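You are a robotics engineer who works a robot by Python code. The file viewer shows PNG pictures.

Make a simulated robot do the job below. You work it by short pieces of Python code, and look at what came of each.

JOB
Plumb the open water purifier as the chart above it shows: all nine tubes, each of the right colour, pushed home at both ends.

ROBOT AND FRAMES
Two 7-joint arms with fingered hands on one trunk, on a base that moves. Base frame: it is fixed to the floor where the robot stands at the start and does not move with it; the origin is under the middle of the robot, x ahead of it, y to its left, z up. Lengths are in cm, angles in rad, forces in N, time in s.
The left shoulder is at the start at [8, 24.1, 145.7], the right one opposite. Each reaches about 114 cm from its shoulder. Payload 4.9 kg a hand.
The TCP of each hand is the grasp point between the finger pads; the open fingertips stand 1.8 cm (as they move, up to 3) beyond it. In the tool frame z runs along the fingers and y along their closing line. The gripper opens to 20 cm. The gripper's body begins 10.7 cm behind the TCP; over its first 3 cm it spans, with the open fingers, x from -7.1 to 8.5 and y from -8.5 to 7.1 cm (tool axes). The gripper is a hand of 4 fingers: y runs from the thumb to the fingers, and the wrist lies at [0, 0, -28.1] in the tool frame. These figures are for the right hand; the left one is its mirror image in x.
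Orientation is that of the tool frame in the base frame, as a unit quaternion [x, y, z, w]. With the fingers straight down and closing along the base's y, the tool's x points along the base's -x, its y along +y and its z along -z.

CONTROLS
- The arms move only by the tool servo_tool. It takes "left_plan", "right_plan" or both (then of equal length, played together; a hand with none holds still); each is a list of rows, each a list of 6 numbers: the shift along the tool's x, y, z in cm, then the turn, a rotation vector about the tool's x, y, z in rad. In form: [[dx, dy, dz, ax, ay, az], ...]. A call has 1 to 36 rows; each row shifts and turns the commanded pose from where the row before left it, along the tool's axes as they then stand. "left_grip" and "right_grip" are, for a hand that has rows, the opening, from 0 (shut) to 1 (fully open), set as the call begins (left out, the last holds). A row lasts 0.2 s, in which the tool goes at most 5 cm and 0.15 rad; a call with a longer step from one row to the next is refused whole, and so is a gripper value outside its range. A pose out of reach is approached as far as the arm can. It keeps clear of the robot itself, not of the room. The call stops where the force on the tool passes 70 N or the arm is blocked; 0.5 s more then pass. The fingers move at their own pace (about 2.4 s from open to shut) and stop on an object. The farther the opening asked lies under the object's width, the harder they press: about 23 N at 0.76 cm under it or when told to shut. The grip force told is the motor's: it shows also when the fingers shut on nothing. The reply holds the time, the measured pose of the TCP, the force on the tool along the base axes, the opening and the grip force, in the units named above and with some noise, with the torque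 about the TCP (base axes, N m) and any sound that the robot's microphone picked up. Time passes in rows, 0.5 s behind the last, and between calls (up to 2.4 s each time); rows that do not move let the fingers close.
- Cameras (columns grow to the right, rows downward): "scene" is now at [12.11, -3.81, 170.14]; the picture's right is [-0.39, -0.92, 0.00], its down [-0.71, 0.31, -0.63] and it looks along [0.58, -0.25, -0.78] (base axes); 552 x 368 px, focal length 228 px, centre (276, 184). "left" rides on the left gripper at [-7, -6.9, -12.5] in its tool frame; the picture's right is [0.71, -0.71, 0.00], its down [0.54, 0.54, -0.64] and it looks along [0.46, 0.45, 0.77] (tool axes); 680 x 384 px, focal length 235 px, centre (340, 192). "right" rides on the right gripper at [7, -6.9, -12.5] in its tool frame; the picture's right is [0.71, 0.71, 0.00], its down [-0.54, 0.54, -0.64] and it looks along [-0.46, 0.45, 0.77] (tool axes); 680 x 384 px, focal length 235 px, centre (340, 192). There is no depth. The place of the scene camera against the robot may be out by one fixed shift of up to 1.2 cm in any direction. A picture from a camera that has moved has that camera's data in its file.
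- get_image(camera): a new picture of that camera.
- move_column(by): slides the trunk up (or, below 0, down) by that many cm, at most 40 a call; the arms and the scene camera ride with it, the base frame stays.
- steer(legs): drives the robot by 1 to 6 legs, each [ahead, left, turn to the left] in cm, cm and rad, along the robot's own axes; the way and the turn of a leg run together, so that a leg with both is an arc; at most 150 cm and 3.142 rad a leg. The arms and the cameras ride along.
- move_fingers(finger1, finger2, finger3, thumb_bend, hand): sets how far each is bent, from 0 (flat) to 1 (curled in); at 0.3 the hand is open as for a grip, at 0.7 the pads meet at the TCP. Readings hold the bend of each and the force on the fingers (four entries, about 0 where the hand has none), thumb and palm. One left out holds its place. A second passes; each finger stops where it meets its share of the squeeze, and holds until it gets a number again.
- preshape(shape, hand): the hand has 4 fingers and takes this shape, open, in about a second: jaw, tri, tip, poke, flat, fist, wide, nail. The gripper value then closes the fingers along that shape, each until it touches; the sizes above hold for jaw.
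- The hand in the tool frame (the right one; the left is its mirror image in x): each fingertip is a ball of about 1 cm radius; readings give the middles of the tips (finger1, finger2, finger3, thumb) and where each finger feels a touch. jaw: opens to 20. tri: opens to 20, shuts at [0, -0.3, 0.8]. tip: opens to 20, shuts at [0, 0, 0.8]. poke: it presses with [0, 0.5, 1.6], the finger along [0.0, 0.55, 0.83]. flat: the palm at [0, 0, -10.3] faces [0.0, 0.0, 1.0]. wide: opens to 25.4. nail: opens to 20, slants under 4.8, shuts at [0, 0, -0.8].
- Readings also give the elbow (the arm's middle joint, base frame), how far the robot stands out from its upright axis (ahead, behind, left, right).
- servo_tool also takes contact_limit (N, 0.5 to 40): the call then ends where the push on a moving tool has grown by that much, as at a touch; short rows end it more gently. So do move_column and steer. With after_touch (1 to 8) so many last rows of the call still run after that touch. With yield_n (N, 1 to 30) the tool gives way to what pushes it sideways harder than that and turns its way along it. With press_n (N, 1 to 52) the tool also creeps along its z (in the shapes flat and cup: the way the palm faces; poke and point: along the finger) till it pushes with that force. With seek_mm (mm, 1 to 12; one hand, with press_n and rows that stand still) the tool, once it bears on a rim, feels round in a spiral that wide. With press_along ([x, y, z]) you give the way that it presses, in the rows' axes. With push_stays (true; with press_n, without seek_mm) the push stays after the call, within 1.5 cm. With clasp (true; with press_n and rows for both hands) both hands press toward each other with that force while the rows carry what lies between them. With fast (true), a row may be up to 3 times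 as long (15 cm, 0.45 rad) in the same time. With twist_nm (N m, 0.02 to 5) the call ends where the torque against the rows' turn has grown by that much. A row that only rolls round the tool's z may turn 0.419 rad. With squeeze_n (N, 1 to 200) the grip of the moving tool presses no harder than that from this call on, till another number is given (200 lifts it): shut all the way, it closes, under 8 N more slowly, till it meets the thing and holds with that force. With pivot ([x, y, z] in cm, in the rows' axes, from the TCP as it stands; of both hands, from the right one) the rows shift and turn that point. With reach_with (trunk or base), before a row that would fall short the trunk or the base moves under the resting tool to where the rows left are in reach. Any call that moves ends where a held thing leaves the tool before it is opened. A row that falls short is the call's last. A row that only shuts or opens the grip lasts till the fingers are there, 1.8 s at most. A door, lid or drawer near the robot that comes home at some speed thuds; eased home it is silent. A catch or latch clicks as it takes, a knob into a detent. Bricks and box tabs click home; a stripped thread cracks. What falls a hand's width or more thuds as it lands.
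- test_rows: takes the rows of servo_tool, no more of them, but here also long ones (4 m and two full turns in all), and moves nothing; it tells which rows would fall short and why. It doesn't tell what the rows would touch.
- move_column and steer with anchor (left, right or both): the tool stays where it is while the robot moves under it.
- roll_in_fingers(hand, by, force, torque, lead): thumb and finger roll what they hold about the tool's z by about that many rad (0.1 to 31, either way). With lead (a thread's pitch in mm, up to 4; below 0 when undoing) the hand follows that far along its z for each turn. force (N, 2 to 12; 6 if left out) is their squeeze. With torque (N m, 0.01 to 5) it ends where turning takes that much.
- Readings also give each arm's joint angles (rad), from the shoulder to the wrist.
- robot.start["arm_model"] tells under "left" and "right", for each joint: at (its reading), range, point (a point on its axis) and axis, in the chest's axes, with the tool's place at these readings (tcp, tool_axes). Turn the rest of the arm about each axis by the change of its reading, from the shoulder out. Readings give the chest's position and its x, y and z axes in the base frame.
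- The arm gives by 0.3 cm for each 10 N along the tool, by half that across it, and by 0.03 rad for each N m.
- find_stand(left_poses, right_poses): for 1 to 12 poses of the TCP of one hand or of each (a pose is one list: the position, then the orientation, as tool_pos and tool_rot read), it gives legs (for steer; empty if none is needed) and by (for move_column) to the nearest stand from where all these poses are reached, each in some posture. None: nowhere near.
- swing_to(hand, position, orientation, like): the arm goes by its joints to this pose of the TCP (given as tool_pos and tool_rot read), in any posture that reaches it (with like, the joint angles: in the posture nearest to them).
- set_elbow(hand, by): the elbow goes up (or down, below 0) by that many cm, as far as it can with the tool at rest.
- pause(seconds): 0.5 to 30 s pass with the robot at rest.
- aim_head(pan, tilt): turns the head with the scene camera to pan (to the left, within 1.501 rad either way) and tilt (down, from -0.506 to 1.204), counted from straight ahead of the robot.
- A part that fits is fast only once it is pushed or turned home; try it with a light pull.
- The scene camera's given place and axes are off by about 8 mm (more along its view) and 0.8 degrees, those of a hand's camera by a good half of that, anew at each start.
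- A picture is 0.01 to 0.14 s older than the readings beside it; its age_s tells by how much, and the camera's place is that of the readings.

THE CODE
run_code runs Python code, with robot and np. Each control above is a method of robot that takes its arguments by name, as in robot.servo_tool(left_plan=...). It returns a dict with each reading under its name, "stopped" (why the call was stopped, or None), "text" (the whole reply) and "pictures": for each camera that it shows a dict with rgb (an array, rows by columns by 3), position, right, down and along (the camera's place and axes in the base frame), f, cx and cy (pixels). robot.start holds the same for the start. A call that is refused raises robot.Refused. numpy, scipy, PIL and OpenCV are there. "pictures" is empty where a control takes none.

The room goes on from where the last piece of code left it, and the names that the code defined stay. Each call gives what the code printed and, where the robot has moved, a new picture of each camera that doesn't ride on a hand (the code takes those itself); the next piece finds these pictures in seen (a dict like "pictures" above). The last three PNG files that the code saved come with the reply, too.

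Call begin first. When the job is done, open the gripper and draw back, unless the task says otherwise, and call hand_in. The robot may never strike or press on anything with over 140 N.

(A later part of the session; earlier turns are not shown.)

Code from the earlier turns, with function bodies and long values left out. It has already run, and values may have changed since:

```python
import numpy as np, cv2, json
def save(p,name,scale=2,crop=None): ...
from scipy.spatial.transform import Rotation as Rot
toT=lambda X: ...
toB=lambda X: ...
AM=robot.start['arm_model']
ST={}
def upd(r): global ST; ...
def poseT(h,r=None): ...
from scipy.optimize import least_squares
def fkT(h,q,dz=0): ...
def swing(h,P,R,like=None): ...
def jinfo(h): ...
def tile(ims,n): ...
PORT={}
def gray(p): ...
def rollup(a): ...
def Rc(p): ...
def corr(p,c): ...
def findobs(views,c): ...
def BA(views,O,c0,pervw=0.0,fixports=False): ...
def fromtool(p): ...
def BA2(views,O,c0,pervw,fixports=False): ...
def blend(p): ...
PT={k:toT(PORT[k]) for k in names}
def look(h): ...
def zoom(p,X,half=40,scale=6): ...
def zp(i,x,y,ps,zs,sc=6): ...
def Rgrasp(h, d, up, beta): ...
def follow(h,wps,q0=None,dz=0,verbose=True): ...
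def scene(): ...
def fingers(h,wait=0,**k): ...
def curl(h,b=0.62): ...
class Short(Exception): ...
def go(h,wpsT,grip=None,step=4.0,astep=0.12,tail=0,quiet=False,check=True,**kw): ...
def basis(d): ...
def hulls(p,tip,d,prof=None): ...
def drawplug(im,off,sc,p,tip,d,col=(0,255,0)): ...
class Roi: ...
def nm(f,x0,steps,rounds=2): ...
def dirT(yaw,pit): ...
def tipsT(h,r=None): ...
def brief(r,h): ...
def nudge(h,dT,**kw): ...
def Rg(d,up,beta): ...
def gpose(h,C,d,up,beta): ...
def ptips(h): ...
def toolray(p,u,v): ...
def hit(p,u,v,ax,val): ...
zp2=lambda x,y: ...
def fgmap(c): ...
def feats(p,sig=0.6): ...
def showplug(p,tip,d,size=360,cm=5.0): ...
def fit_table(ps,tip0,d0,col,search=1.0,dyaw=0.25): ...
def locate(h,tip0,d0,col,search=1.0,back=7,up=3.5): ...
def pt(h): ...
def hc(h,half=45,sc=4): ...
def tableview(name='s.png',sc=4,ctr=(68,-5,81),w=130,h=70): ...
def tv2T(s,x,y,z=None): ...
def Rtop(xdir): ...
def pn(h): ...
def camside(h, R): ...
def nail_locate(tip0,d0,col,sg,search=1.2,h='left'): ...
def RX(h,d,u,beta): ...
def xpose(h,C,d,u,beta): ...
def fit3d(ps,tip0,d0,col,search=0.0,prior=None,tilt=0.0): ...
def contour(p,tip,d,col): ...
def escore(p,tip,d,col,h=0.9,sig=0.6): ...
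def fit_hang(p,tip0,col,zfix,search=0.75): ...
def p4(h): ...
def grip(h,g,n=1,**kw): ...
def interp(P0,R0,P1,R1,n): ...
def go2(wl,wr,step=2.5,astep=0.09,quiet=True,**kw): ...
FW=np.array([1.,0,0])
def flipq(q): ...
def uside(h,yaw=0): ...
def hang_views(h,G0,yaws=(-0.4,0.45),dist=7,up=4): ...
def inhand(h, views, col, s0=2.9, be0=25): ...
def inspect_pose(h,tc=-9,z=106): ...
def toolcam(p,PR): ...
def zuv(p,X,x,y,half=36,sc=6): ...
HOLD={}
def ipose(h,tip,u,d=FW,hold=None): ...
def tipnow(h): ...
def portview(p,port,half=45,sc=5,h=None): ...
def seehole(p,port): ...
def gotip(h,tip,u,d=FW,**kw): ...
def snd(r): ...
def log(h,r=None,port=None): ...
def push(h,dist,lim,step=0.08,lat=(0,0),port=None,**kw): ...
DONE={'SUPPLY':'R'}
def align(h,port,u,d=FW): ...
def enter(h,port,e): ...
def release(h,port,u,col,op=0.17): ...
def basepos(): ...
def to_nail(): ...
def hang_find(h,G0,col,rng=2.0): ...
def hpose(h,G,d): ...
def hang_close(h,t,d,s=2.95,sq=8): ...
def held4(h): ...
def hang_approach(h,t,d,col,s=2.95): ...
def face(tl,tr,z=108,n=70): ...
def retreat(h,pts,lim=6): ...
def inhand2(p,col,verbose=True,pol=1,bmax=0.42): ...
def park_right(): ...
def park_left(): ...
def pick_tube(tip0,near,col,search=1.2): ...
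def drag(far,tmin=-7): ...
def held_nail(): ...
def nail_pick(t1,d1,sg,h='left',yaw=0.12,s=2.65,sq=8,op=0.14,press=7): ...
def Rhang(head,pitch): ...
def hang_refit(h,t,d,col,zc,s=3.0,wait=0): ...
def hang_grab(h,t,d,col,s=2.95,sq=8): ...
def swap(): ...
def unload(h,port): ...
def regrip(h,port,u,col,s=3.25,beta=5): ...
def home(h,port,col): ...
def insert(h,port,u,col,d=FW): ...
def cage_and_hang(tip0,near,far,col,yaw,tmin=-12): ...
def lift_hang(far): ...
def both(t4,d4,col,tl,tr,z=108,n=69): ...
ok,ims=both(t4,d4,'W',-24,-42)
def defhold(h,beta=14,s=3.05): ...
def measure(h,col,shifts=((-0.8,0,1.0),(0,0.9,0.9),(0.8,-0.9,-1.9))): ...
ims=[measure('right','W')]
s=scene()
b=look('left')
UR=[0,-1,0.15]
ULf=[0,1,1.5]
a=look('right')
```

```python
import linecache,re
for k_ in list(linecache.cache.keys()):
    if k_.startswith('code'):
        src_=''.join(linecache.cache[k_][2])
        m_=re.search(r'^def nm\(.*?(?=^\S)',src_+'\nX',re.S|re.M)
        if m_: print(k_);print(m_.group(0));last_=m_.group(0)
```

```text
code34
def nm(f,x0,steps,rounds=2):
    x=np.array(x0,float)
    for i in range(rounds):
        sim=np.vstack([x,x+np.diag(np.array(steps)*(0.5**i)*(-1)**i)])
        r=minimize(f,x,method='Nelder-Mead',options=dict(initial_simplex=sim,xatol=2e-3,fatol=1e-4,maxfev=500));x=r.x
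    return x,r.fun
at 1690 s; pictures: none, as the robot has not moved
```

```python
exec(last_)
a=look('right');port='PURE'
t_,d_,sc,im=fit3d([a],PT[port]+[1.55,0,0],FW,'W',prior=lambda t,dd:5*np.sum((t-PT[port])[1:]**2)+20*(1-dd[0]));print('seen depth',(t_-PT[port]).round(2),round(sc,2))
save(a,'h.png',1.5);save(zoom(a,PORT[port]-toB(FW),45,6)[0],'z.png',1)
print(DONE)
```

```text
seen depth [1.17 0.   0.02] 0.61
{'SUPPLY': 'R', 'SED_IN': 'R', 'PC_OUT': 'W', 'TANK': 'W', 'CARB_OUT': 'R', 'V_IN': 'R', 'PURE': 'W'}
at 1691 s; pictures: scene, h.png, z.png
```

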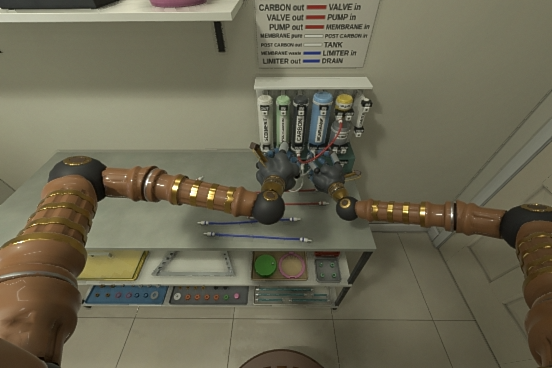

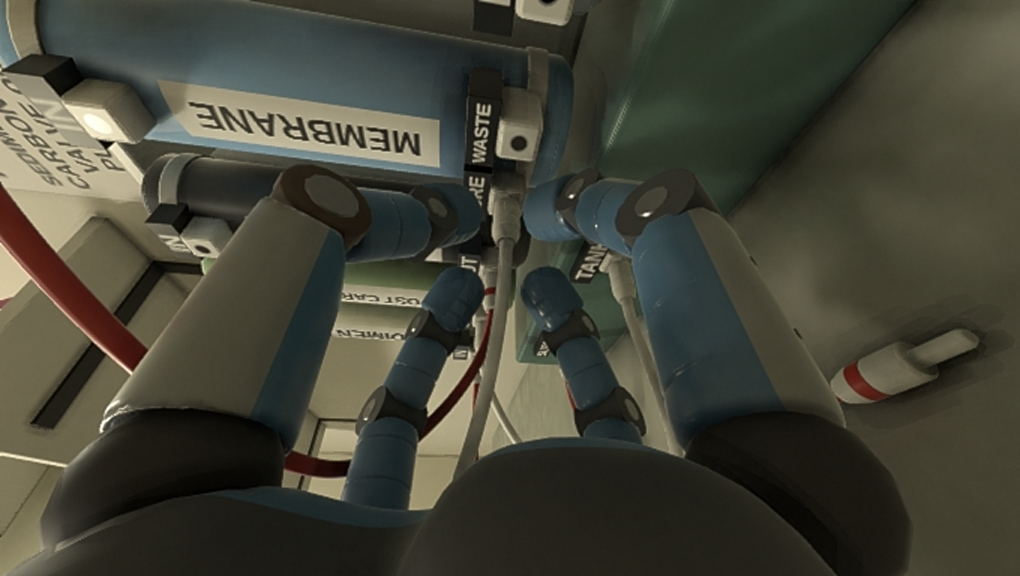

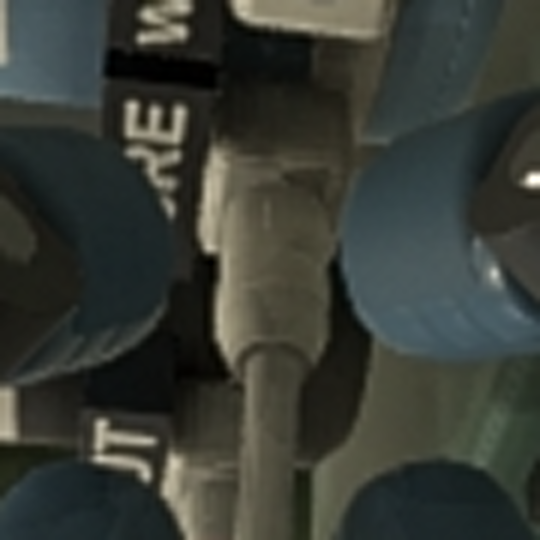

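```python
retreat('right',[(-3,-2,0),(-8,-8,0),(-16,-20,6)])
a=look('right');save(a,'h.png',1.5)
s=scene();save(s,'s.png',4,crop=(230,80,400,250))
```

```text
at 1699 s; pictures: scene, h.png, s.png
```

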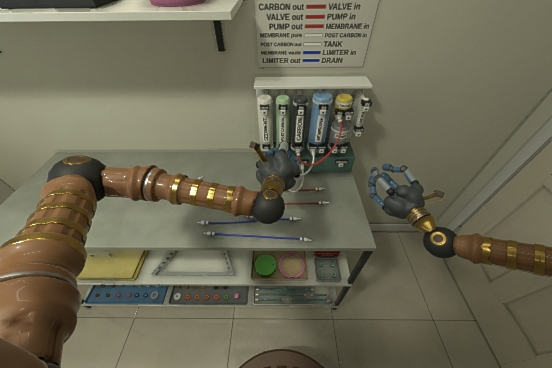

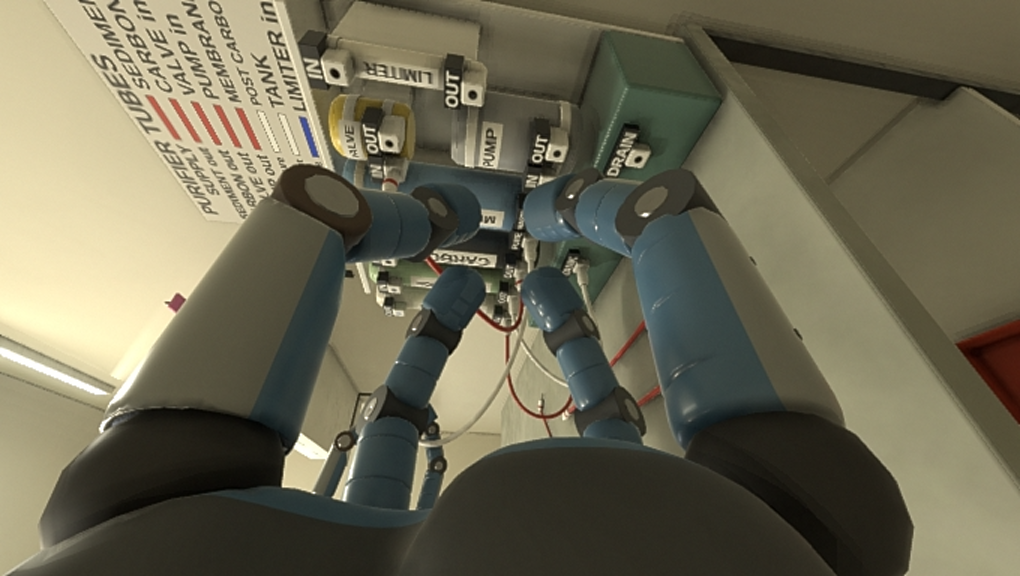

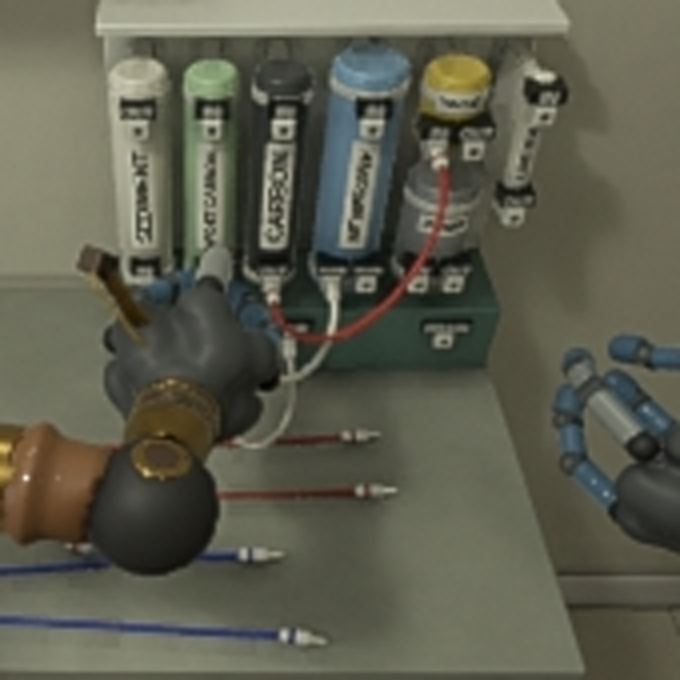

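```python
UU=[0,0,1]
print(follow('left',[ipose('left',[80,-22.2,111],UU),ipose('left',PT['PC_IN'],UU)]))
go('left',[ipose('left',[79,-22.2,110.5],UU),ipose('left',PT['PC_IN']-[6,0,0],UU)],step=1.2,astep=0.07,quiet=True)
p4('left')
im=measure('left','W');print(HOLD['left'])
a=look('left');save(a,'h.png',1.5)
save(tile([cv2.resize(i,(450,450)) for i in [im,portview(a,'PC_IN',55,4,'left'),hc('left',45,5)]],3),'z.png',1)
```

```text
[ 76. -22. 111.] [ 0.44  1.57 -1.86  2.07  0.11 -1.58 -2.09] 0.0 [ 48.  18. 129.]
[ 86. -22. 113.] [ 0.42  1.57 -1.81  1.84  0.14 -1.37 -2.17] 0.0 [ 48.  17. 129.]
(array([ 0.422,  1.566, -1.809,  1.836,  0.141, -1.371, -2.168]), np.float64(0.00322093337161354))
w 1.33 gf 8.1 [[-1.39, -0.01, 0.7], [0.01, 1.51, 0.73], [1.48, 0.05, 0.69], [0.01, -1.4, 0.66]] N [6.0, 6.7, 6.7, 0.0, 6.5, 0.0] F [ 0.7 -0.6 -0.3]
left hold s 3.17 beta [17.  -0.8] off 0.02 tip [-0.64 -0.6   3.73] score 3.42
(array([-0.643, -0.603,  3.727]), array([-0.216, -0.197,  0.956]))
at 1707 s; pictures: scene, h.png, z.png
```

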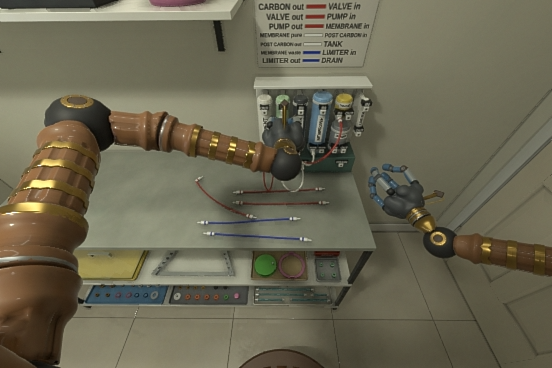

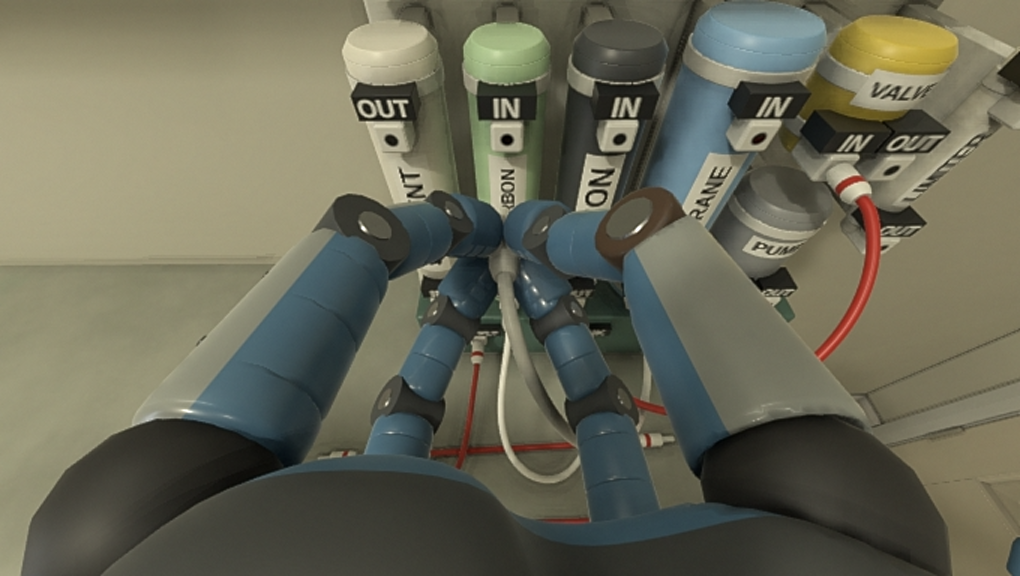

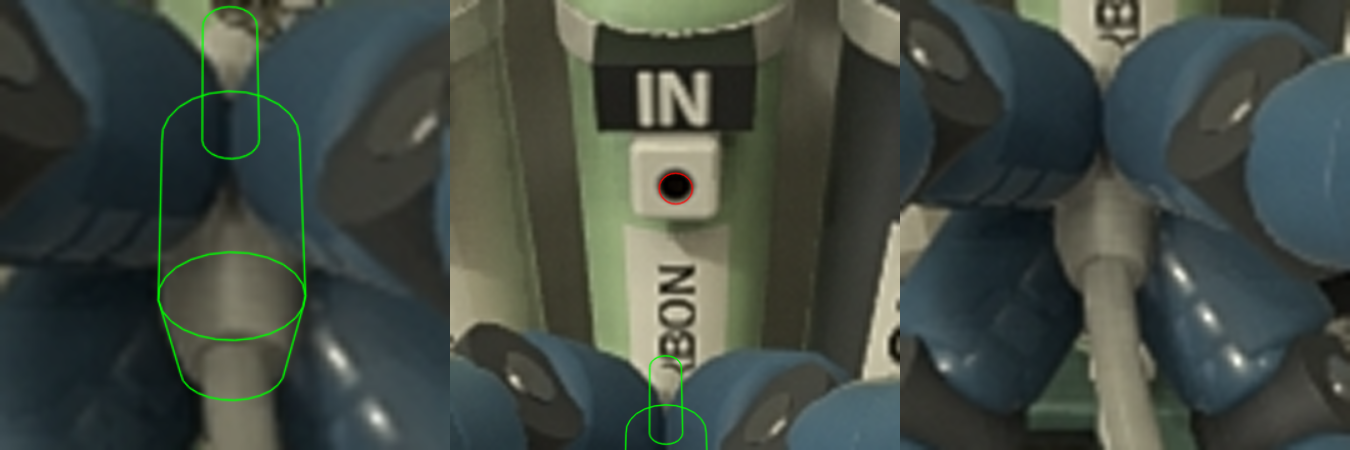

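```python
im=measure('left','W',shifts=((0,-3.0,0),(0,-1.2,2.5),(0,4.2,-2.5)));print(HOLD['left'])
save(cv2.resize(im,(600,600)),'z.png',1)
```

```text
left hold s 3.23 beta [13.3 -1.5] off 0.08 tip [-0.49 -0.48  3.86] score 4.15
(array([-0.488, -0.479,  3.862]), array([-0.181, -0.145,  0.973]))
at 1711 s; pictures: scene, z.png
```

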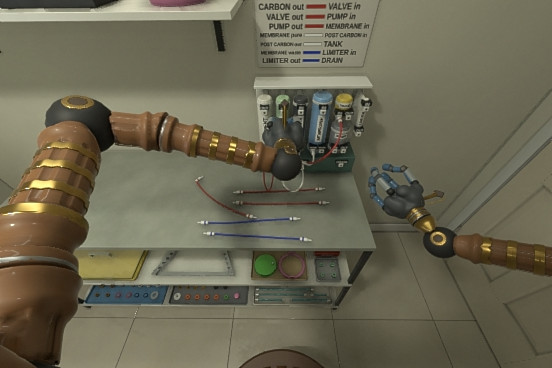

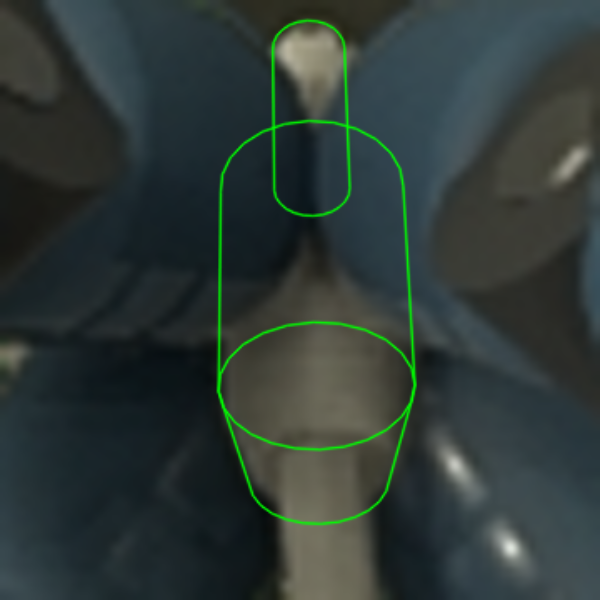

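```python
ims=insert('left','PC_IN',UU,'W')
save(tile([cv2.resize(i,(400,400)) for i in ims],len(ims)),'z.png',1)
save(look('left'),'h.png',1.5)
```

```text
PC_IN hole off [ 0.   -0.04  0.12] 107 0.38 hole-tip [1.44 0.   0.07] F [ 0.5  0.  -0.6]
depth 0.7 lat [-0.09 -0.06] F [-3.3  0.2  1. ] N [6.6, 6.9, 6.0, 0.0, 7.8, 0.0] tipsz [0.8  0.73 0.69 0.66] []
depth 0.72 lat [-0.08  0.16] F [-3.9  0.2  0.2] N [13.4, 13.4, 12.5, 0.0, 13.3, 0.0] tipsz [0.71 0.69 0.69 0.71] []
depth 1.18 lat [-0.1  -0.01] F [-3.4 -0.3  0.9] N [13.0, 13.4, 12.3, 0.1, 13.4, 0.0] tipsz [0.71 0.69 0.69 0.71] []
depth 1.28 lat [-0.17  0.08] F [-5.8  0.4  0.6] N [13.8, 14.0, 12.8, 0.0, 12.5, 0.0] tipsz [0.71 0.69 0.69 0.71] []
depth 1.36 lat [-0.24 -0.01] F [-8.8  1.9 -0.2] N [15.6, 15.5, 13.7, 0.1, 12.4, 0.0] tipsz [0.71 0.69 0.69 0.55] []
depth 1.51 lat [-0.09  0.1 ] F [-12.8   1.5   1.6] N [16.4, 14.7, 13.7, 0.0, 13.3, 0.0] tipsz [0.71 0.69 0.69 0.62] []
depth 1.88 lat [-0.16  0.03] F [-9.7  2.4  1.3] N [16.2, 14.7, 13.2, 0.0, 12.4, 0.0] tipsz [0.71 0.69 0.69 0.62] ['heard: snap']
depth 1.9 lat [-0.14  0.02] F [-10.2   2.3   1.3] N [16.0, 14.8, 14.1, 0.0, 12.9, 0.0] tipsz [0.71 0.69 0.69 0.62] []
depth 1.84 lat [-0.13  0.  ] F [ 1.4 -1.2  0.2] N [14.2, 12.8, 13.3, 0.0, 12.4, 0.0] tipsz [0.73 0.69 0.69 0.62] []
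depth 1.8 lat [-0.01 -0.02] F [ 3.6 -0.3  0.4] N [13.2, 12.4, 12.9, 0.1, 13.4, 0.0] tipsz [0.73 0.69 0.69 0.62] []
depth 1.77 lat [ 0.04 -0.03] F [ 7.7 -0.8  0. ] N [12.7, 11.7, 12.5, 0.1, 12.5, 0.0] tipsz [0.73 0.69 0.69 0.62] []
PULL 7.7 ok True
seen depth [ 1.44 -0.01 -0.01] 0.41
at 1737 s; pictures: scene, z.png, h.png
```

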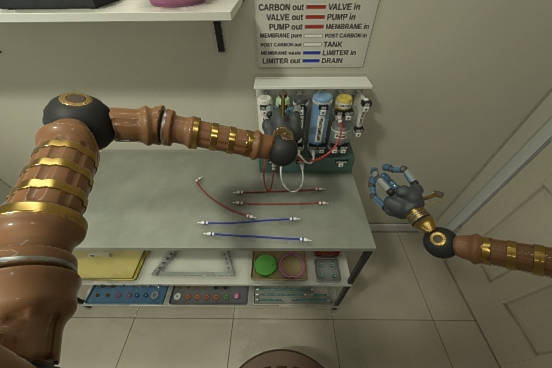

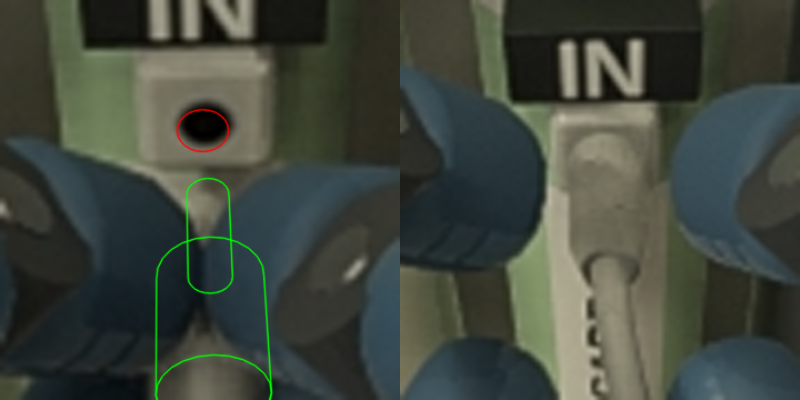

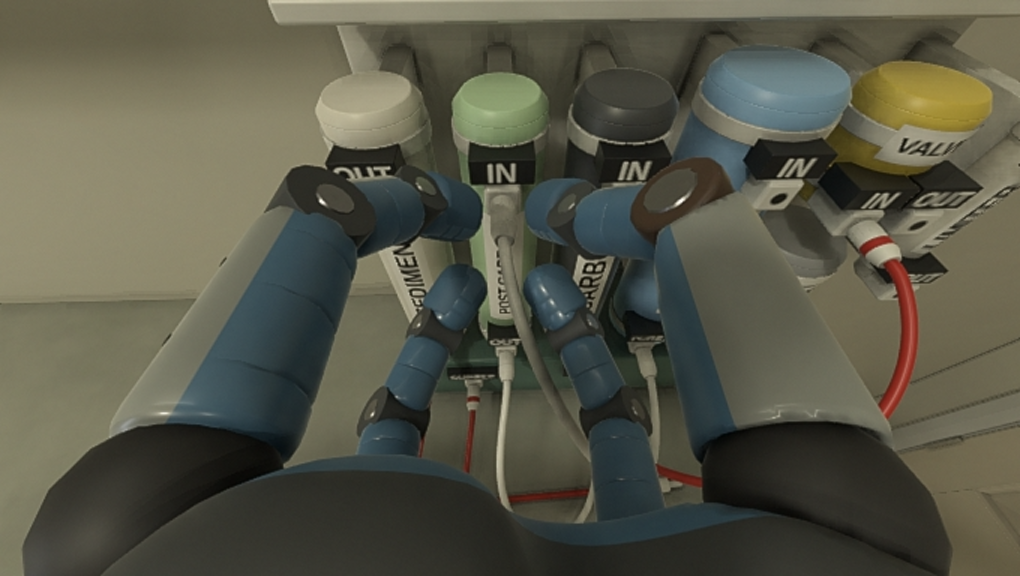

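```python
retreat('left',[(-3.5,1,3),(-8,5,9),(-12,28,12)])
park_right();park_left()
TV=tableview(ctr=(68,-14,88),w=120,h=85)
```

```text
at 1753 s; pictures: scene, s.png
```

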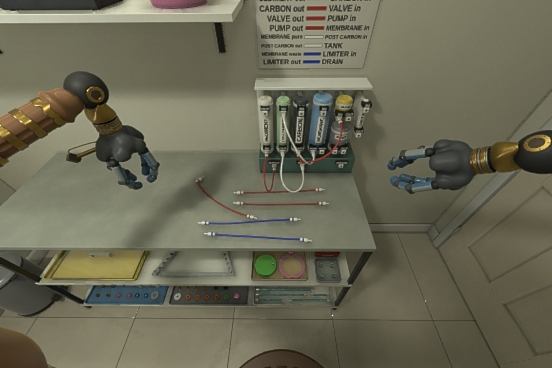

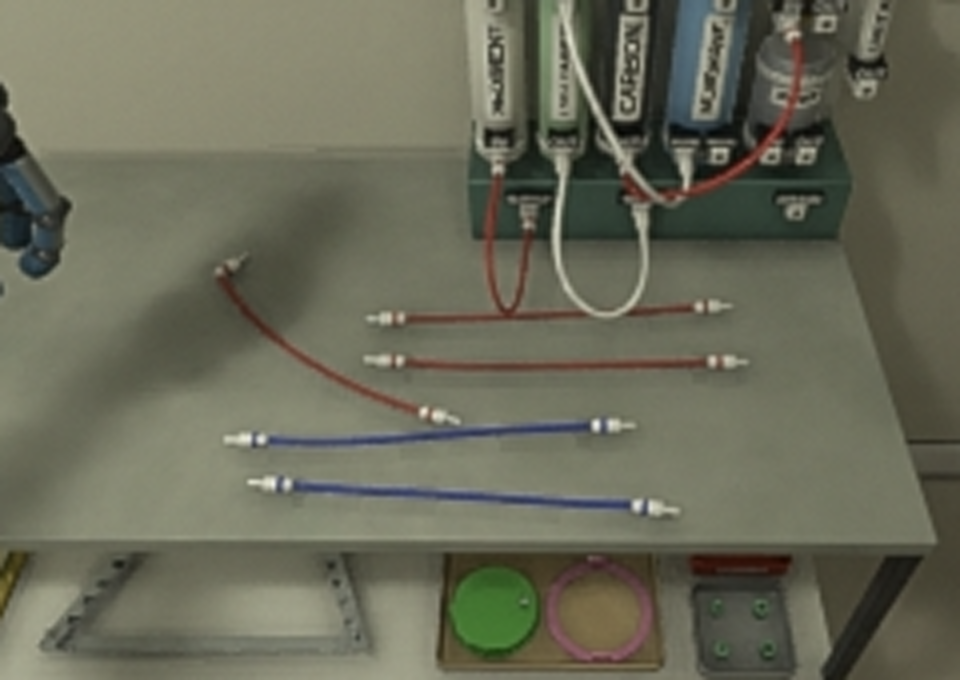

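```python
for nm_,px in dict(B1tip=(224,440),B1near=(320,443),B1far=(635,425),B2tip=(248,483),B2near=(340,488),B2far=(680,511),R4=(365,359),R2=(366,319),R3a=(247,256),R3b=(222,272),R3c=(260,325),R3far=(460,421)).items(): print(nm_,tv2T(TV,*px).round(1))
```

```text
B1tip [61.5 11.8 80.6]
B1near [61.1  2.1 80.6]
B1far [ 63.2 -29.3  80.6]
B2tip [56.6  8.3 80.6]
B2near [56.  -0.6 80.6]
B2far [ 53.5 -32.8  80.6]
R4 [71.8 -0.9 80.6]
R2 [77.5 -0.3 80.6]
R3a [87.5 15.2 80.6]
R3b [84.9 17.6 80.6]
R3c [76.6 11.4 80.6]
R3far [ 63.7 -11.6  80.6]
at 1753 s; pictures: none, as the robot has not moved
```

```python
t4,d4,ims=cage_and_hang(tv2T(TV,224,440),tv2T(TV,320,443),tv2T(TV,635,425),'B',-0.15,tmin=-14)
save(tile([cv2.resize(i,(360,360)) for i in ims],len(ims)),'z.png',1)
```

```text
plug [61.54 11.7  80.62] [0.01 1.   0.  ] score 0.56
left t 1766.9 posT [61.46  5.61 80.8 ] F [-0.2 -0.3  0.8] ff [0.0, 0.0, 0.0, 0.0, 0.9, 0.1] STOP
   > stopped in row 5 (left hand): the force on the tool changed by as much as was asked; the commanded pose now lies on the row's line, as far along as the tool got
w 2.37 gf 0.1 f2 [-0.04  2.18 -0.78] th [-0.02 -2.24 -0.77] N [0.0, 0.0, 0.0, 0.0, 3.8, 0.0] F [ 0.7 -1.1  3.7] z 80.76
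w 0.0 gf 5.8 f2 [ 0.01  0.65 -0.39] th [-0.05 -0.91 -0.58] N [3.5, 0.0, 3.2, 0.0, 0.0, 0.1] F [ 0.6 -0.5  6.3] z 80.78
w 0.0 gf 6.5 f2 [ 0.01  0.65 -0.39] th [-0.01 -0.95 -0.46] N [0.0, 0.0, 0.0, 0.0, 0.1, 0.0] F [ 0.6  0.4 -0.7] z 83.66
w 0.0 gf 5.7 f2 [ 0.01  0.65 -0.39] th [-0.01 -0.95 -0.46] N [0.0, 0.0, 0.0, 0.0, 0.0, 0.1] F [ 0.1  0.  -0.8] z 85.19
w 0.0 gf 6.1 f2 [ 0.01  0.65 -0.39] th [-0.02 -0.88 -0.53] N [0.0, 0.0, 0.1, 0.0, 0.1, 0.1] F [-0.2  0.6 -0.9] z 122.02
hanging [ 66.92 -10.83  90.14] [-0.003  0.06  -0.998] 0.5
at 1804 s; pictures: scene, z.png
```

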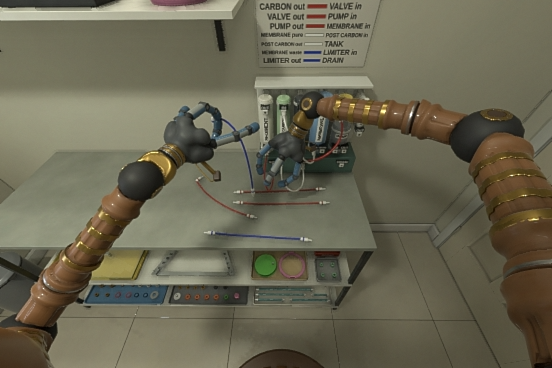

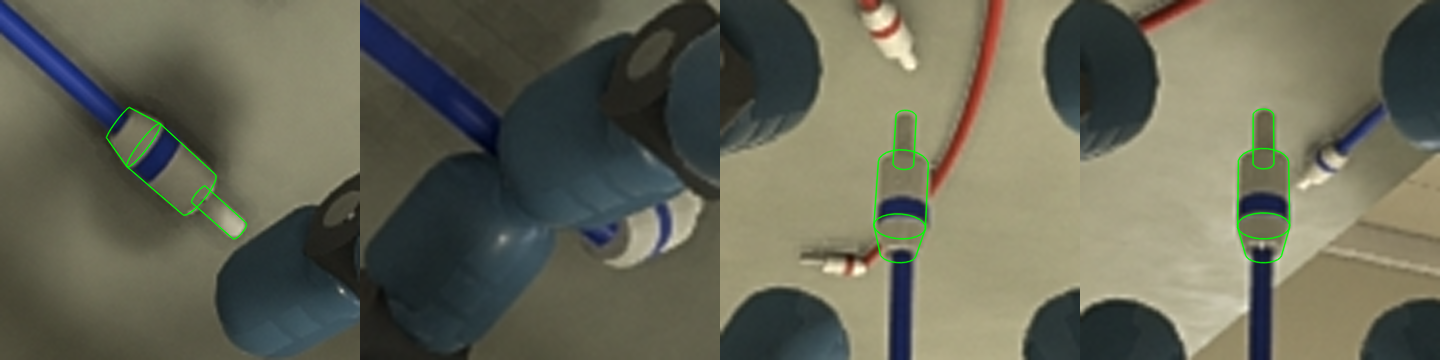

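```python
ok,ims=both(t4,d4,'B',-26,-44,z=108,n=67)
print(ok,HOLD)
save(tile([cv2.resize(i,(360,360)) for i in ims],len(ims)),'z.png',1)
```

```text
refit [ 66.94 -10.72  90.12] [ 0.008  0.061 -0.998] 0.68 grip centre off [-0.    0.05 -0.14]
w 1.09 gf 6.4 [[1.42, -0.07, 0.75], [-0.01, 1.5, 0.73], [-1.66, 0.02, 0.81], [-0.06, -1.46, 0.89]] N [3.8, 6.1, 5.5, 0.1, 5.3, 0.1] F [ 0.1 -0.1  0.2]
w 1.1 gf 8.1 [[1.31, -0.05, 0.69], [-0.01, 1.5, 0.73], [-1.62, 0.06, 0.69], [-0.06, -1.46, 0.89]] N [5.4, 7.5, 7.1, 0.0, 7.7, 0.0] F [ 0.7 -0.  -0.3]
w 1.1 gf 7.9 [[1.31, -0.05, 0.69], [-0.01, 1.5, 0.73], [-1.62, 0.06, 0.69], [-0.06, -1.46, 0.89]] N [5.4, 7.5, 7.0, 0.1, 7.6, 0.1] F [ 0.9  0.1 -1. ]
hanging [ 64.44 -14.09  91.14] [ 0.028 -0.056 -0.998] 0.38
refit [ 64.5  -14.29  91.15] [ 0.022 -0.022 -1.   ] 0.38 grip centre off [ 0.1  -0.1  -0.08]
w 1.28 gf 7.8 [[-1.44, -0.02, 0.89], [-0.08, 1.43, 0.7], [1.52, -0.14, 0.69], [0.0, -1.42, 0.63]] N [5.7, 6.2, 6.3, 0.0, 5.4, 0.0] F [-0.  -0.2 -0.4]
left t 1852.6 posT [ 63.63  -9.19 103.73] F [ 1.  -0.5 -0.5] ff [5.9, 6.2, 5.9, 0.0, 6.2, 0.0] 
   > right hand out of reach, approached as far as the arm can: row 11 (row 11: joint 2, 5 at its end (1 is at the shoulder); short by 0.7 cm and 0.017 rad)
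right t 1852.6 posT [ 70.24 -21.35 120.33] F [ 0.2  0.1 -0.9] ff [5.5, 7.5, 7.0, 0.0, 7.4, 0.0] 
   > right hand out of reach, approached as far as the arm can: row 11 (row 11: joint 2, 5 at its end (1 is at the shoulder); short by 0.7 cm and 0.017 rad)
left [1.154, 1.23, -1.602, 2.328, 0.897, -1.047, -1.597] elbow [ 26.6  38.9 115.5] chest [ -1.3 -21.9 130.6]
right [0.503, 2.159, -2.011, 2.337, -2.861, 1.236, 2.257] elbow [ 41.4 -61.3 153.8] chest [ -1.3 -21.9 130.6]
Traceback (most recent call last):
  File "code140", line 1, in <module>
    ok,ims=both(t4,d4,'B',-26,-44,z=108,n=67)
           ~~~~^^^^^^^^^^^^^^^^^^^^^^^^^^^^^^
  File "code124", line 9, in both
    face(tl,tr,z=z,n=n)
    ~~~~^^^^^^^^^^^^^^^
  File "code94", line 7, in face
    go2(wl,wr,step=2.0,astep=0.08);p4('left');p4('right');jinfo('left');jinfo('right')
    ~~~^^^^^^^^^^^^^^^^^^^^^^^^^^^
  File "code67", line 15, in go2
    brief(r,'left');brief(r,'right');jinfo('left');jinfo('right');raise Short(str(r['stopped']))
                                                                  ^^^^^^^^^^^^^^^^^^^^^^^^^^^^^^
Short: None
at 1853 s; pictures: scene
```

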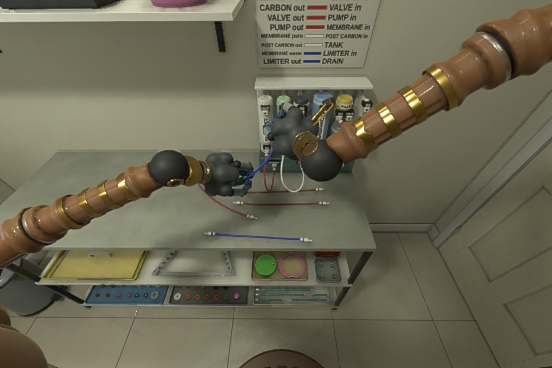

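```python
am=robot.start['arm_model']['right']
print(am.keys() if hasattr(am,'keys') else type(am))
try: print([j['range'] for j in am['joints']])
except Exception as e: print(am)
print(poseT('right'),poseT('left'))
```

```text
dict_keys(['at', 'range', 'point', 'axis', 'slides', 'tcp', 'tool_axes'])
{'at': [0.12811, 1.79437, 1.46485, 2.05547, 1.32732, 1.5605, -0.62326], 'range': [[-1.8675, 1.8675], [-1.15192, 2.16421], [-2.56563, 2.56563], [0.03491, 2.56563], [-2.86234, 2.86234], [-2.00713, 2.00713], [-3.00197, 3.00197]], 'point': [[7.27, -23.88, 11.11], [7.33, -23.89, 0.08], [20.29, -25.56, 3.12], [49.9, -33.52, 10.63], [45.44, -46.6, 11.48], [29.06, -69.39, 11.1], [29.12, -69.4, 4.1]], 'axis': [[0.0046, -0.0014, -1.0], [-0.1278, -0.9918, 0.0008], [0.9661, -0.1243, 0.2263], [0.2096, -0.1344, -0.9685], [-0.5836, -0.8119, -0.0136], [0.8119, -0.5837, 0.0078], [0.0083, -0.0019, -1.0]], 'slides': [False, False, False, False, False, False, False], 'tcp': [29.29, -69.44, -16.97], 'tool_axes': [[-1.0, 0.0001, -0.0083], [0.0001, 1.0, -0.0019], [0.0083, -0.0019, -1.0]]}
(array([ 70.238, -21.353, 120.33 ]), array([[ 0.262, -0.27 ,  0.927],
       [-0.965, -0.042,  0.26 ],
       [-0.032, -0.962, -0.271]])) (array([ 63.635,  -9.185, 103.73 ]), array([[ 0.111, -0.811,  0.575],
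       [-0.777, -0.431, -0.459],
       [ 0.62 , -0.396, -0.677]]))
at 1853 s; pictures: none, as the robot has not moved
```

```python
def straight(h,P,j6,q0=None):
    q0=np.array(ST[h+'_joint angles'] if q0 is None else q0,float);lo,hi=np.array(AM[h]['range']).T
    def f(q): return np.r_[fkT(h,q)[0]-P,30*(q[5]-j6),0.5*(q-np.clip(q0,lo+0.4,hi-0.4))]
    s=least_squares(f,np.clip(q0,lo+.05,hi-.05),bounds=(lo+0.02,hi-0.02));return s.x
qs=straight('right',np.array([66,-22,118.]),0.25);Ps,Rs,pts=fkT('right',qs);print(qs.round(2),Ps.round(1));print(Rs.round(2));print(pts.round(0))
P,R=poseT('right');print(Rot.from_matrix(R.T@Rs).magnitude())
print(follow('right',[((P+Ps)/2,R@Rot.from_rotvec(Rot.from_matrix(R.T@Rs).as_rotvec()/2).as_matrix()),(Ps,Rs)]))
print(fkT('right',ST['right_joint angles'])[2].round(0))
```

```text
[ 0.92  1.96 -1.79  2.22 -2.47  0.25  2.26] [ 66. -22. 118.]
[[ 0.17 -0.84  0.51]
 [-0.63  0.3   0.71]
 [-0.75 -0.45 -0.48]]
[[  6. -46. 142.]
 [  6. -46. 131.]
 [ 14. -56. 136.]
 [ 35. -76. 147.]
 [ 43. -66. 143.]
 [ 52. -42. 132.]
 [ 55. -37. 128.]]
0.9821775194304444
[ 68. -22. 119.] [ 0.83  1.57 -1.54  2.31 -2.54  1.    1.71] 0.01 [ 39. -76. 131.]
[ 66. -22. 118.] [ 0.95  1.4  -1.45  2.22 -2.02  0.76  1.47] 0.0 [ 35. -79. 124.]
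(array([ 0.95 ,  1.404, -1.449,  2.216, -2.016,  0.757,  1.471]), np.float64(0.015574105161250624))
[[  6. -46. 142.]
 [  6. -46. 131.]
 [ 16. -51. 138.]
 [ 41. -61. 154.]
 [ 45. -50. 146.]
 [ 44. -28. 128.]
 [ 50. -27. 126.]]
at 1853 s; pictures: none, as the robot has not moved
```

```python
r=upd(robot.set_elbow(hand='right',by=-30));print(r['text'][:300]);jinfo('right')
for it in range(3):
    qs=straight('right',np.array([66,-22,118.]),0.12);Ps,Rs,pts=fkT('right',qs);print(qs.round(2),Rs[:,2].round(2))
    go('right',(Ps,Rs),step=1.5,astep=0.07,quiet=True);jinfo('right')
    if abs(ST['right_joint angles'][5])<0.25: break
p4('right');p4('left')
```

```text
t: 1853.5
left_tool_pos: [59.24, -24.92, 103.74]
left_tool_rot: [0.671, -0.623, 0.395, 0.072]
left_wrist_force: [0.5, 0.1, -0.7]
left_moment: [-0.02, -0.02, -0.01]
left_grip_width: 1.27
left_finger_force: 7.9
left_shape: jaw
left_bend: [0.69, 0.68, 0.68, 0.68]
left_finger forces: [5.9, 6.1, 5.9, 0.0
right [0.532, 2.105, -1.963, 2.337, -2.861, 1.253, 2.19] elbow [ 41.7 -62.7 151.8] chest [ -1.3 -21.9 130.6]
[ 0.94  1.93 -1.81  2.18 -2.47  0.12  2.19] [ 0.45  0.78 -0.44]
right [0.962, 1.857, -1.751, 2.199, -2.227, 0.199, 1.911] elbow [ 34.1 -78.9 142.3] chest [ -1.5 -22.  130.4]
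w 1.09 gf 8.0 [[1.31, -0.05, 0.69], [-0.01, 1.5, 0.73], [-1.62, 0.06, 0.69], [0.07, -1.28, 0.8]] N [5.9, 7.8, 7.1, 0.0, 6.6, 0.1] F [-0.3  0.2  0.8]
w 1.23 gf 8.0 [[-1.39, 0.07, 0.63], [-0.06, 1.51, 0.68], [1.51, 0.01, 0.73], [-0.06, -1.4, 0.83]] N [5.9, 6.3, 5.9, 0.0, 6.6, 0.0] F [-0.6  0.4  0.1]
at 1858 s; pictures: scene
```

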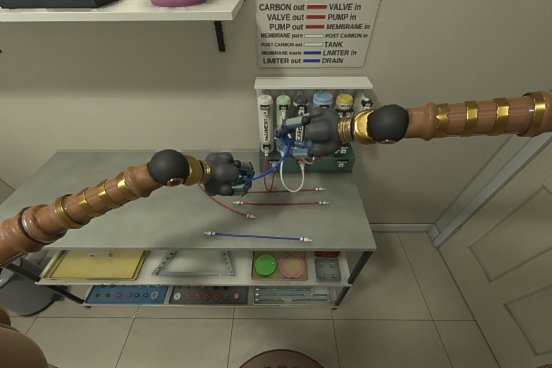

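```python
q0=np.array(ST['right_joint angles']);P,R=poseT('right')
qf=q0.copy();qf[4]+=np.pi;qf[5]=-0.35;qf[6]-=np.pi
def f_(q): return np.r_[fkT('right',q)[0]-P,30*(q[5]+0.4),3*Rot.from_matrix(fkT('right',q)[1].T@R).as_rotvec(),0.5*(q-qf)]
q1=least_squares(f_,qf).x;P1,R1,_=fkT('right',q1);print(q1.round(2),P1.round(1),Rot.from_matrix(R1.T@R).magnitude())
for s_ in np.linspace(0,1,9):
    p_,r_,_=fkT('right',q0+(q1-q0)*s_);print((p_-P).round(1),Rot.from_matrix(r_.T@R).magnitude().round(2))
print(poseT('left')[0]-P)
```

```text
[ 0.98  1.68 -1.64  2.21  1.02 -0.4  -1.43] [ 66. -22. 118.] 0.047682353812756505
Traceback (most recent call last):
  File "code144", line 6, in <module>
    p_,r_,_=fkT('right',q0+(q1-q0)*s_);print((p_-P).round(1),Rot.from_matrix(r_.T@R).magnitude().round(2))
                                                             ^^^^^^^^^^^^^^^^^^^^^^^^^^^^^^^^^^^^^^^^^
AttributeError: 'float' object has no attribute 'round'
at 1858 s; pictures: none, as the robot has not moved
```

```python
for s_ in np.linspace(0,1,9):
    p_,r_,_=fkT('right',q0+(q1-q0)*s_);print((p_-P).round(1),round(Rot.from_matrix(r_.T@R).magnitude(),2))
print(poseT('left')[0]-P)
```

```text
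[-0.7  0.2  0.2] 0.01
[-3.1  2.1  1.3] 0.11
[-4.2  3.6  3.6] 0.21
[-3.8  4.2  6.1] 0.27
[-2.1  4.   7.9] 0.31
[-0.   2.9  8.1] 0.3
[1.6 1.6 6.6] 0.25
[1.8 0.5 3.6] 0.16
[-0.  0. -0.] 0.05
[ -2.481  12.808 -14.31 ]
at 1858 s; pictures: none, as the robot has not moved
```

```python
nudge('left',[0,0,3],step=1.0)
r=swing('right',P1,R1,like=q1);p4('right');p4('left')
```

```text
Traceback (most recent call last):
  File "code146", line 2, in <module>
    r=swing('right',P1,R1,like=q1);p4('right');p4('left')
  File "code10", line 5, in swing
    r=upd(robot.swing_to(**a));brief(r,h);print(r[h+'_joint angles'],toT(r[h+'_elbow']));return r
          ~~~~~~~~~~~~~~^^^^^
Refused: it found no way there; nothing moved
at 1859 s; pictures: scene
```

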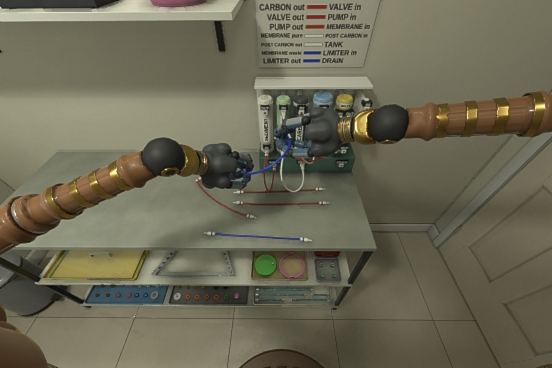

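```python
def wristpose(h,P,w,q0):
    q0=np.array(q0,float)
    f=lambda a: np.r_[fkT(h,np.r_[a,w])[0]-P,1.0*(a-q0[:4])]
    q=np.r_[least_squares(f,q0[:4]).x,w];return q
q=np.array(ST['right_joint angles']);Pk=np.array([66,-23,119.])
for w in [(-2.1,-0.1,1.75),(-1.9,-0.4,1.5),(-1.4,-0.5,1.0),(-0.9,-0.6,0.4),(-0.4,-0.7,-0.2),(0,-0.9,-0.7)]:
    q=wristpose('right',Pk,w,q);p_,r_,pts=fkT('right',q);cam=p_+r_@np.array([7,-6.9,-12.5])
    print(q.round(2),'z',r_[:,2].round(2),'cam',cam.round(0),'elb',pts[3].round(0),'wr',pts[5].round(0))
print(poseT('left'))
```

```text
[ 0.99  1.84 -1.84  2.13 -2.1  -0.1   1.75] z [ 0.39  0.87 -0.28] cam [ 69. -39. 119.] elb [ 33. -80. 141.] wr [ 55. -48. 127.]
[ 0.96  1.8  -1.97  2.08 -1.9  -0.4   1.5 ] z [ 0.36  0.93 -0.08] cam [ 70. -38. 116.] elb [ 34. -80. 139.] wr [ 56. -49. 121.]
[ 0.95  1.79 -2.01  2.16 -1.4  -0.5   1.  ] z [0.48 0.88 0.  ] cam [ 68. -38. 115.] elb [ 35. -80. 138.] wr [ 52. -48. 119.]
[ 0.94  1.79 -2.    2.27 -0.9  -0.6   0.4 ] z [ 0.62  0.78 -0.02] cam [ 66. -39. 116.] elb [ 35. -79. 139.] wr [ 49. -45. 119.]
[ 0.92  1.81 -1.93  2.36 -0.4  -0.7  -0.2 ] z [ 0.73  0.67 -0.13] cam [ 63. -39. 120.] elb [ 36. -78. 140.] wr [ 46. -42. 123.]
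[ 0.86  1.82 -1.84  2.41  0.   -0.9  -0.7 ] z [ 0.81  0.54 -0.24] cam [ 62. -38. 124.] elb [ 37. -76. 141.] wr [ 43. -38. 126.]
(array([ 63.63 ,  -9.207, 106.82 ]), array([[ 0.111, -0.81 ,  0.576],
       [-0.778, -0.431, -0.457],
       [ 0.619, -0.397, -0.678]]))
at 1859 s; pictures: none, as the robot has not moved
```

```python
q=np.array(ST['right_joint angles'])
for w in [(-2.15,-0.15,1.8),(-2.0,-0.5,1.6)]:
    q=wristpose('right',Pk,w,q);p_,r_,pts=fkT('right',q)
    go('right',(p_,r_),step=1.5,astep=0.1,quiet=True);jinfo('right')
p4('right')
```

```text
right [0.998, 1.819, -1.834, 2.131, -2.213, -0.119, 1.854] elbow [ 33.2 -80.6 140.5] chest [ -1.5 -22.  130.4]
right [1.014, 1.627, -1.862, 2.056, -2.313, -0.33, 1.829] elbow [ 33.2 -81.6 131.8] chest [ -1.6 -21.9 130.4]
w 1.09 gf 8.7 [[1.31, -0.05, 0.69], [-0.01, 1.5, 0.73], [-1.62, 0.06, 0.69], [0.07, -1.28, 0.8]] N [5.8, 7.3, 6.9, 0.1, 7.0, 0.0] F [-0.1 -0.2 -1.1]
at 1861 s; pictures: scene
```

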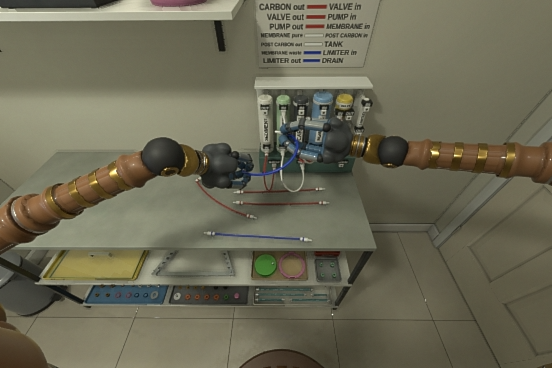

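```python
for w in [(-1.7,-0.5,1.25),(-1.1,-0.6,0.6),(-0.5,-0.8,-0.2)]:
    q=wristpose('right',Pk+[0,-2,0],w,ST['right_joint angles']);p_,r_,pts=fkT('right',q)
    go('right',(p_,r_),step=1.5,astep=0.1,quiet=True);jinfo('right')
p4('right')
P,R=poseT('left');z=108;n=67
wl=[xpose('left',[66,P[1]+1,z],FW,[0,1,1.5],np.radians(15)),xpose('left',[n,-26,z],FW,[0,1,2],np.radians(12))]
wr=[xpose('right',[68,-29,z+5],FW,[0,-1,1],np.radians(15)),xpose('right',[n,-44,z],FW,[0,-1,1],np.radians(12))]
print(follow('right',wr),follow('left',wl))
```

```text
right [1.133, 1.29, -1.765, 2.133, -2.265, -0.155, 1.651] elbow [ 28.  -83.  117.3] chest [ -1.6 -22.  130.4]
right [1.248, 0.508, -1.587, 2.258, -2.44, 0.291, 1.518] elbow [ 17.1 -65.2  91.2] chest [ -1.6 -21.9 130.4]
right [1.349, -0.326, -1.541, 2.393, -2.857, 0.679, 1.569] elbow [  6.9 -31.1  88. ] chest [ -1.5 -21.8 130.4]
w 1.09 gf 7.7 [[1.22, 0.03, 0.72], [0.09, 1.53, 0.81], [-1.6, -0.11, 0.67], [0.0, -1.29, 0.65]] N [5.8, 7.1, 7.2, 0.1, 6.5, 0.0] F [-0.8 -0.  -0.3]
[ 67. -29. 113.] [ 1.59 -1.13 -1.3   2.41 -2.84  1.12 -1.32] 2.83 [ 11.  -6. 110.]
[ 66. -44. 108.] [ 1.68 -0.55 -1.31  2.43 -2.72  1.18 -0.82] 0.02 [ 12. -24.  92.]
[ 65.  -8. 108.] [ 1.03  1.27 -1.94  2.46 -0.25 -1.34 -1.82] 0.01 [ 31.  37. 115.]
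[ 66. -26. 108.] [ 0.51  1.02 -1.73  2.23 -0.36 -1.65 -2.09] 0.01 [ 41.  18. 106.]
(array([ 1.676, -0.554, -1.307,  2.434, -2.721,  1.175, -0.819]), np.float64(2.828704393676216)) (array([ 0.514,  1.02 , -1.73 ,  2.234, -0.356, -1.647, -2.093]), np.float64(0.011659783670676336))
at 1866 s; pictures: scene
```

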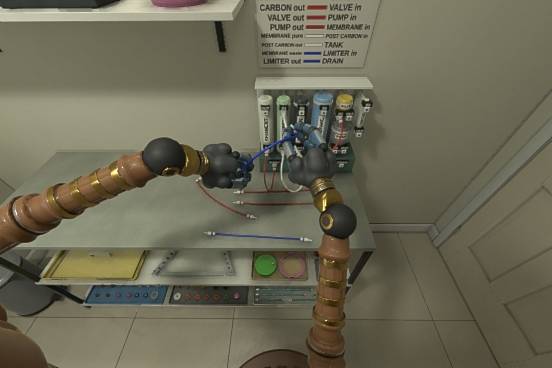

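```python
def elb(h,z):
    dz=z-toT(ST[h+'_elbow'])[2]
    if abs(dz)>1.5: upd(robot.set_elbow(hand=h,by=float(dz)))
qn=np.array([0.98,1.7,-1.9,2.08,0,0,0]);Pk=np.array([66,-24,119.])
q=wristpose('right',Pk,(-2.2,-0.2,1.75),qn);p_,r_,pts=fkT('right',q);print(r_[:,2].round(2),pts[3].round(0))
go('right',(p_,r_),step=1.5,astep=0.08,quiet=True);jinfo('right')
elb('right',pts[3][2]);jinfo('right');p4('right')
```

```text
[ 0.38  0.91 -0.15] [ 32. -82. 136.]
right t 1871.4 posT [ 66.03 -24.47 119.08] F [ 0.2 -0.3  0.2] ff [5.7, 7.4, 7.3, 0.1, 6.4, 0.1] 
   > right hand out of reach, approached as far as the arm can: row 9 (row 9: joint 1 at its end (1 is at the shoulder); short by 0.1 cm and 0.087 rad)
right [1.857, -0.707, -1.574, 2.314, -2.304, 1.518, 0.571] elbow [ 18.1 -19.5  96.5] chest [ -1.5 -21.8 130.4]
Traceback (most recent call last):
  File "code150", line 6, in <module>
    go('right',(p_,r_),step=1.5,astep=0.08,quiet=True);jinfo('right')
    ~~^^^^^^^^^^^^^^^^^^^^^^^^^^^^^^^^^^^^^^^^^^^^^^^^
  File "code31", line 19, in go
    if check and (short or (r['stopped'] and not kw)): jinfo(h);raise Short(r['stopped'] or 'short')
                                                                ^^^^^^^^^^^^^^^^^^^^^^^^^^^^^^^^^^^^
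Short: short
at 1872 s; pictures: scene
```

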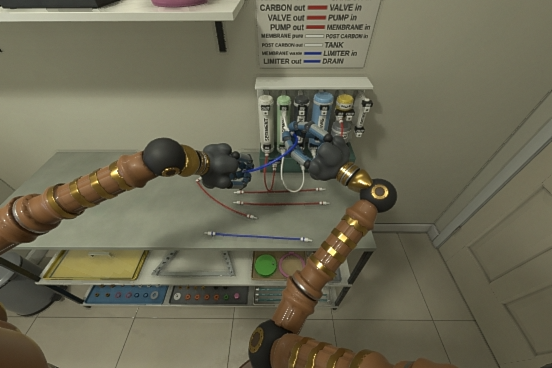

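```python
def jac(h,q):
    p0,r0,_=fkT(h,q);J=[]
    for i in range(7):
        qq=np.array(q,float);qq[i]+=1e-4;p1,r1,_=fkT(h,qq);J.append(np.r_[(p1-p0),30*Rot.from_matrix(r1@r0.T).as_rotvec()]/1e-4)
    return np.array(J).T
def nullwalk(h,q,sgn,n=60,ds=0.1,every=4):
    q=np.array(q,float);P,R,_=fkT(h,q);prev=None;out=[]
    for i in range(n):
        J=jac(h,q);v=np.linalg.svd(J)[2][-1]
        if prev is None: v=v*np.sign(v[1])*sgn
        elif v@prev<0: v=-v
        prev=v;q=q+ds*v
        for k in range(2):
            p,r_,_=fkT(h,q);q=q+np.linalg.pinv(jac(h,q))@np.r_[P-p,30*Rot.from_matrix(R@r_.T).as_rotvec()]
        out.append(q.copy())
        if i%every==0: print(q.round(2),fkT(h,q)[2][3].round(0))
    return out
o_=nullwalk('right',ST['right_joint angles'],1,n=64);print(poseT('right'))
```

```text
[ 1.86 -0.64 -1.61  2.31 -2.28  1.47  0.62] [ 17. -21.  95.]
[ 1.92 -0.41 -1.79  2.31 -2.23  1.27  0.78] [ 16. -30.  90.]
[ 2.09 -0.25 -2.04  2.31 -2.21  1.13  0.89] [ 16. -36.  88.]
[ 2.34 -0.18 -2.33  2.31 -2.2   1.05  0.96] [ 15. -40.  87.]
[ 2.6  -0.14 -2.62  2.31 -2.2   1.    1.  ] [ 16. -42.  87.]
[ 2.87 -0.13 -2.91  2.31 -2.2   0.97  1.03] [ 16. -44.  87.]
[ 3.15 -0.13 -3.2   2.31 -2.21  0.94  1.05] [ 16. -46.  87.]
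[ 3.42 -0.13 -3.49  2.31 -2.21  0.91  1.08] [ 16. -47.  87.]
[ 3.69 -0.15 -3.78  2.31 -2.21  0.87  1.12] [ 16. -49.  87.]
[ 3.95 -0.2  -4.07  2.31 -2.23  0.82  1.17] [ 16. -52.  87.]
[ 4.17 -0.3  -4.34  2.31 -2.26  0.72  1.28] [ 17. -56.  88.]
[ 4.29 -0.47 -4.55  2.31 -2.36  0.59  1.49] [ 18. -63.  91.]
[ 4.33 -0.63 -4.67  2.31 -2.53  0.47  1.76] [ 20. -69.  95.]
[ 4.33 -0.76 -4.74  2.31 -2.75  0.4   2.05] [ 21. -73.  98.]
[ 4.32 -0.87 -4.79  2.31 -2.98  0.37  2.35] [ 23. -76. 102.]
[ 4.31 -0.97 -4.84  2.31 -3.22  0.37  2.65] [ 24. -78. 105.]
(array([ 66.027, -24.466, 119.08 ]), array([[ 0.073, -0.701,  0.709],
       [ 0.114,  0.712,  0.693],
       [-0.991,  0.03 ,  0.132]]))
at 1872 s; pictures: none, as the robot has not moved
```

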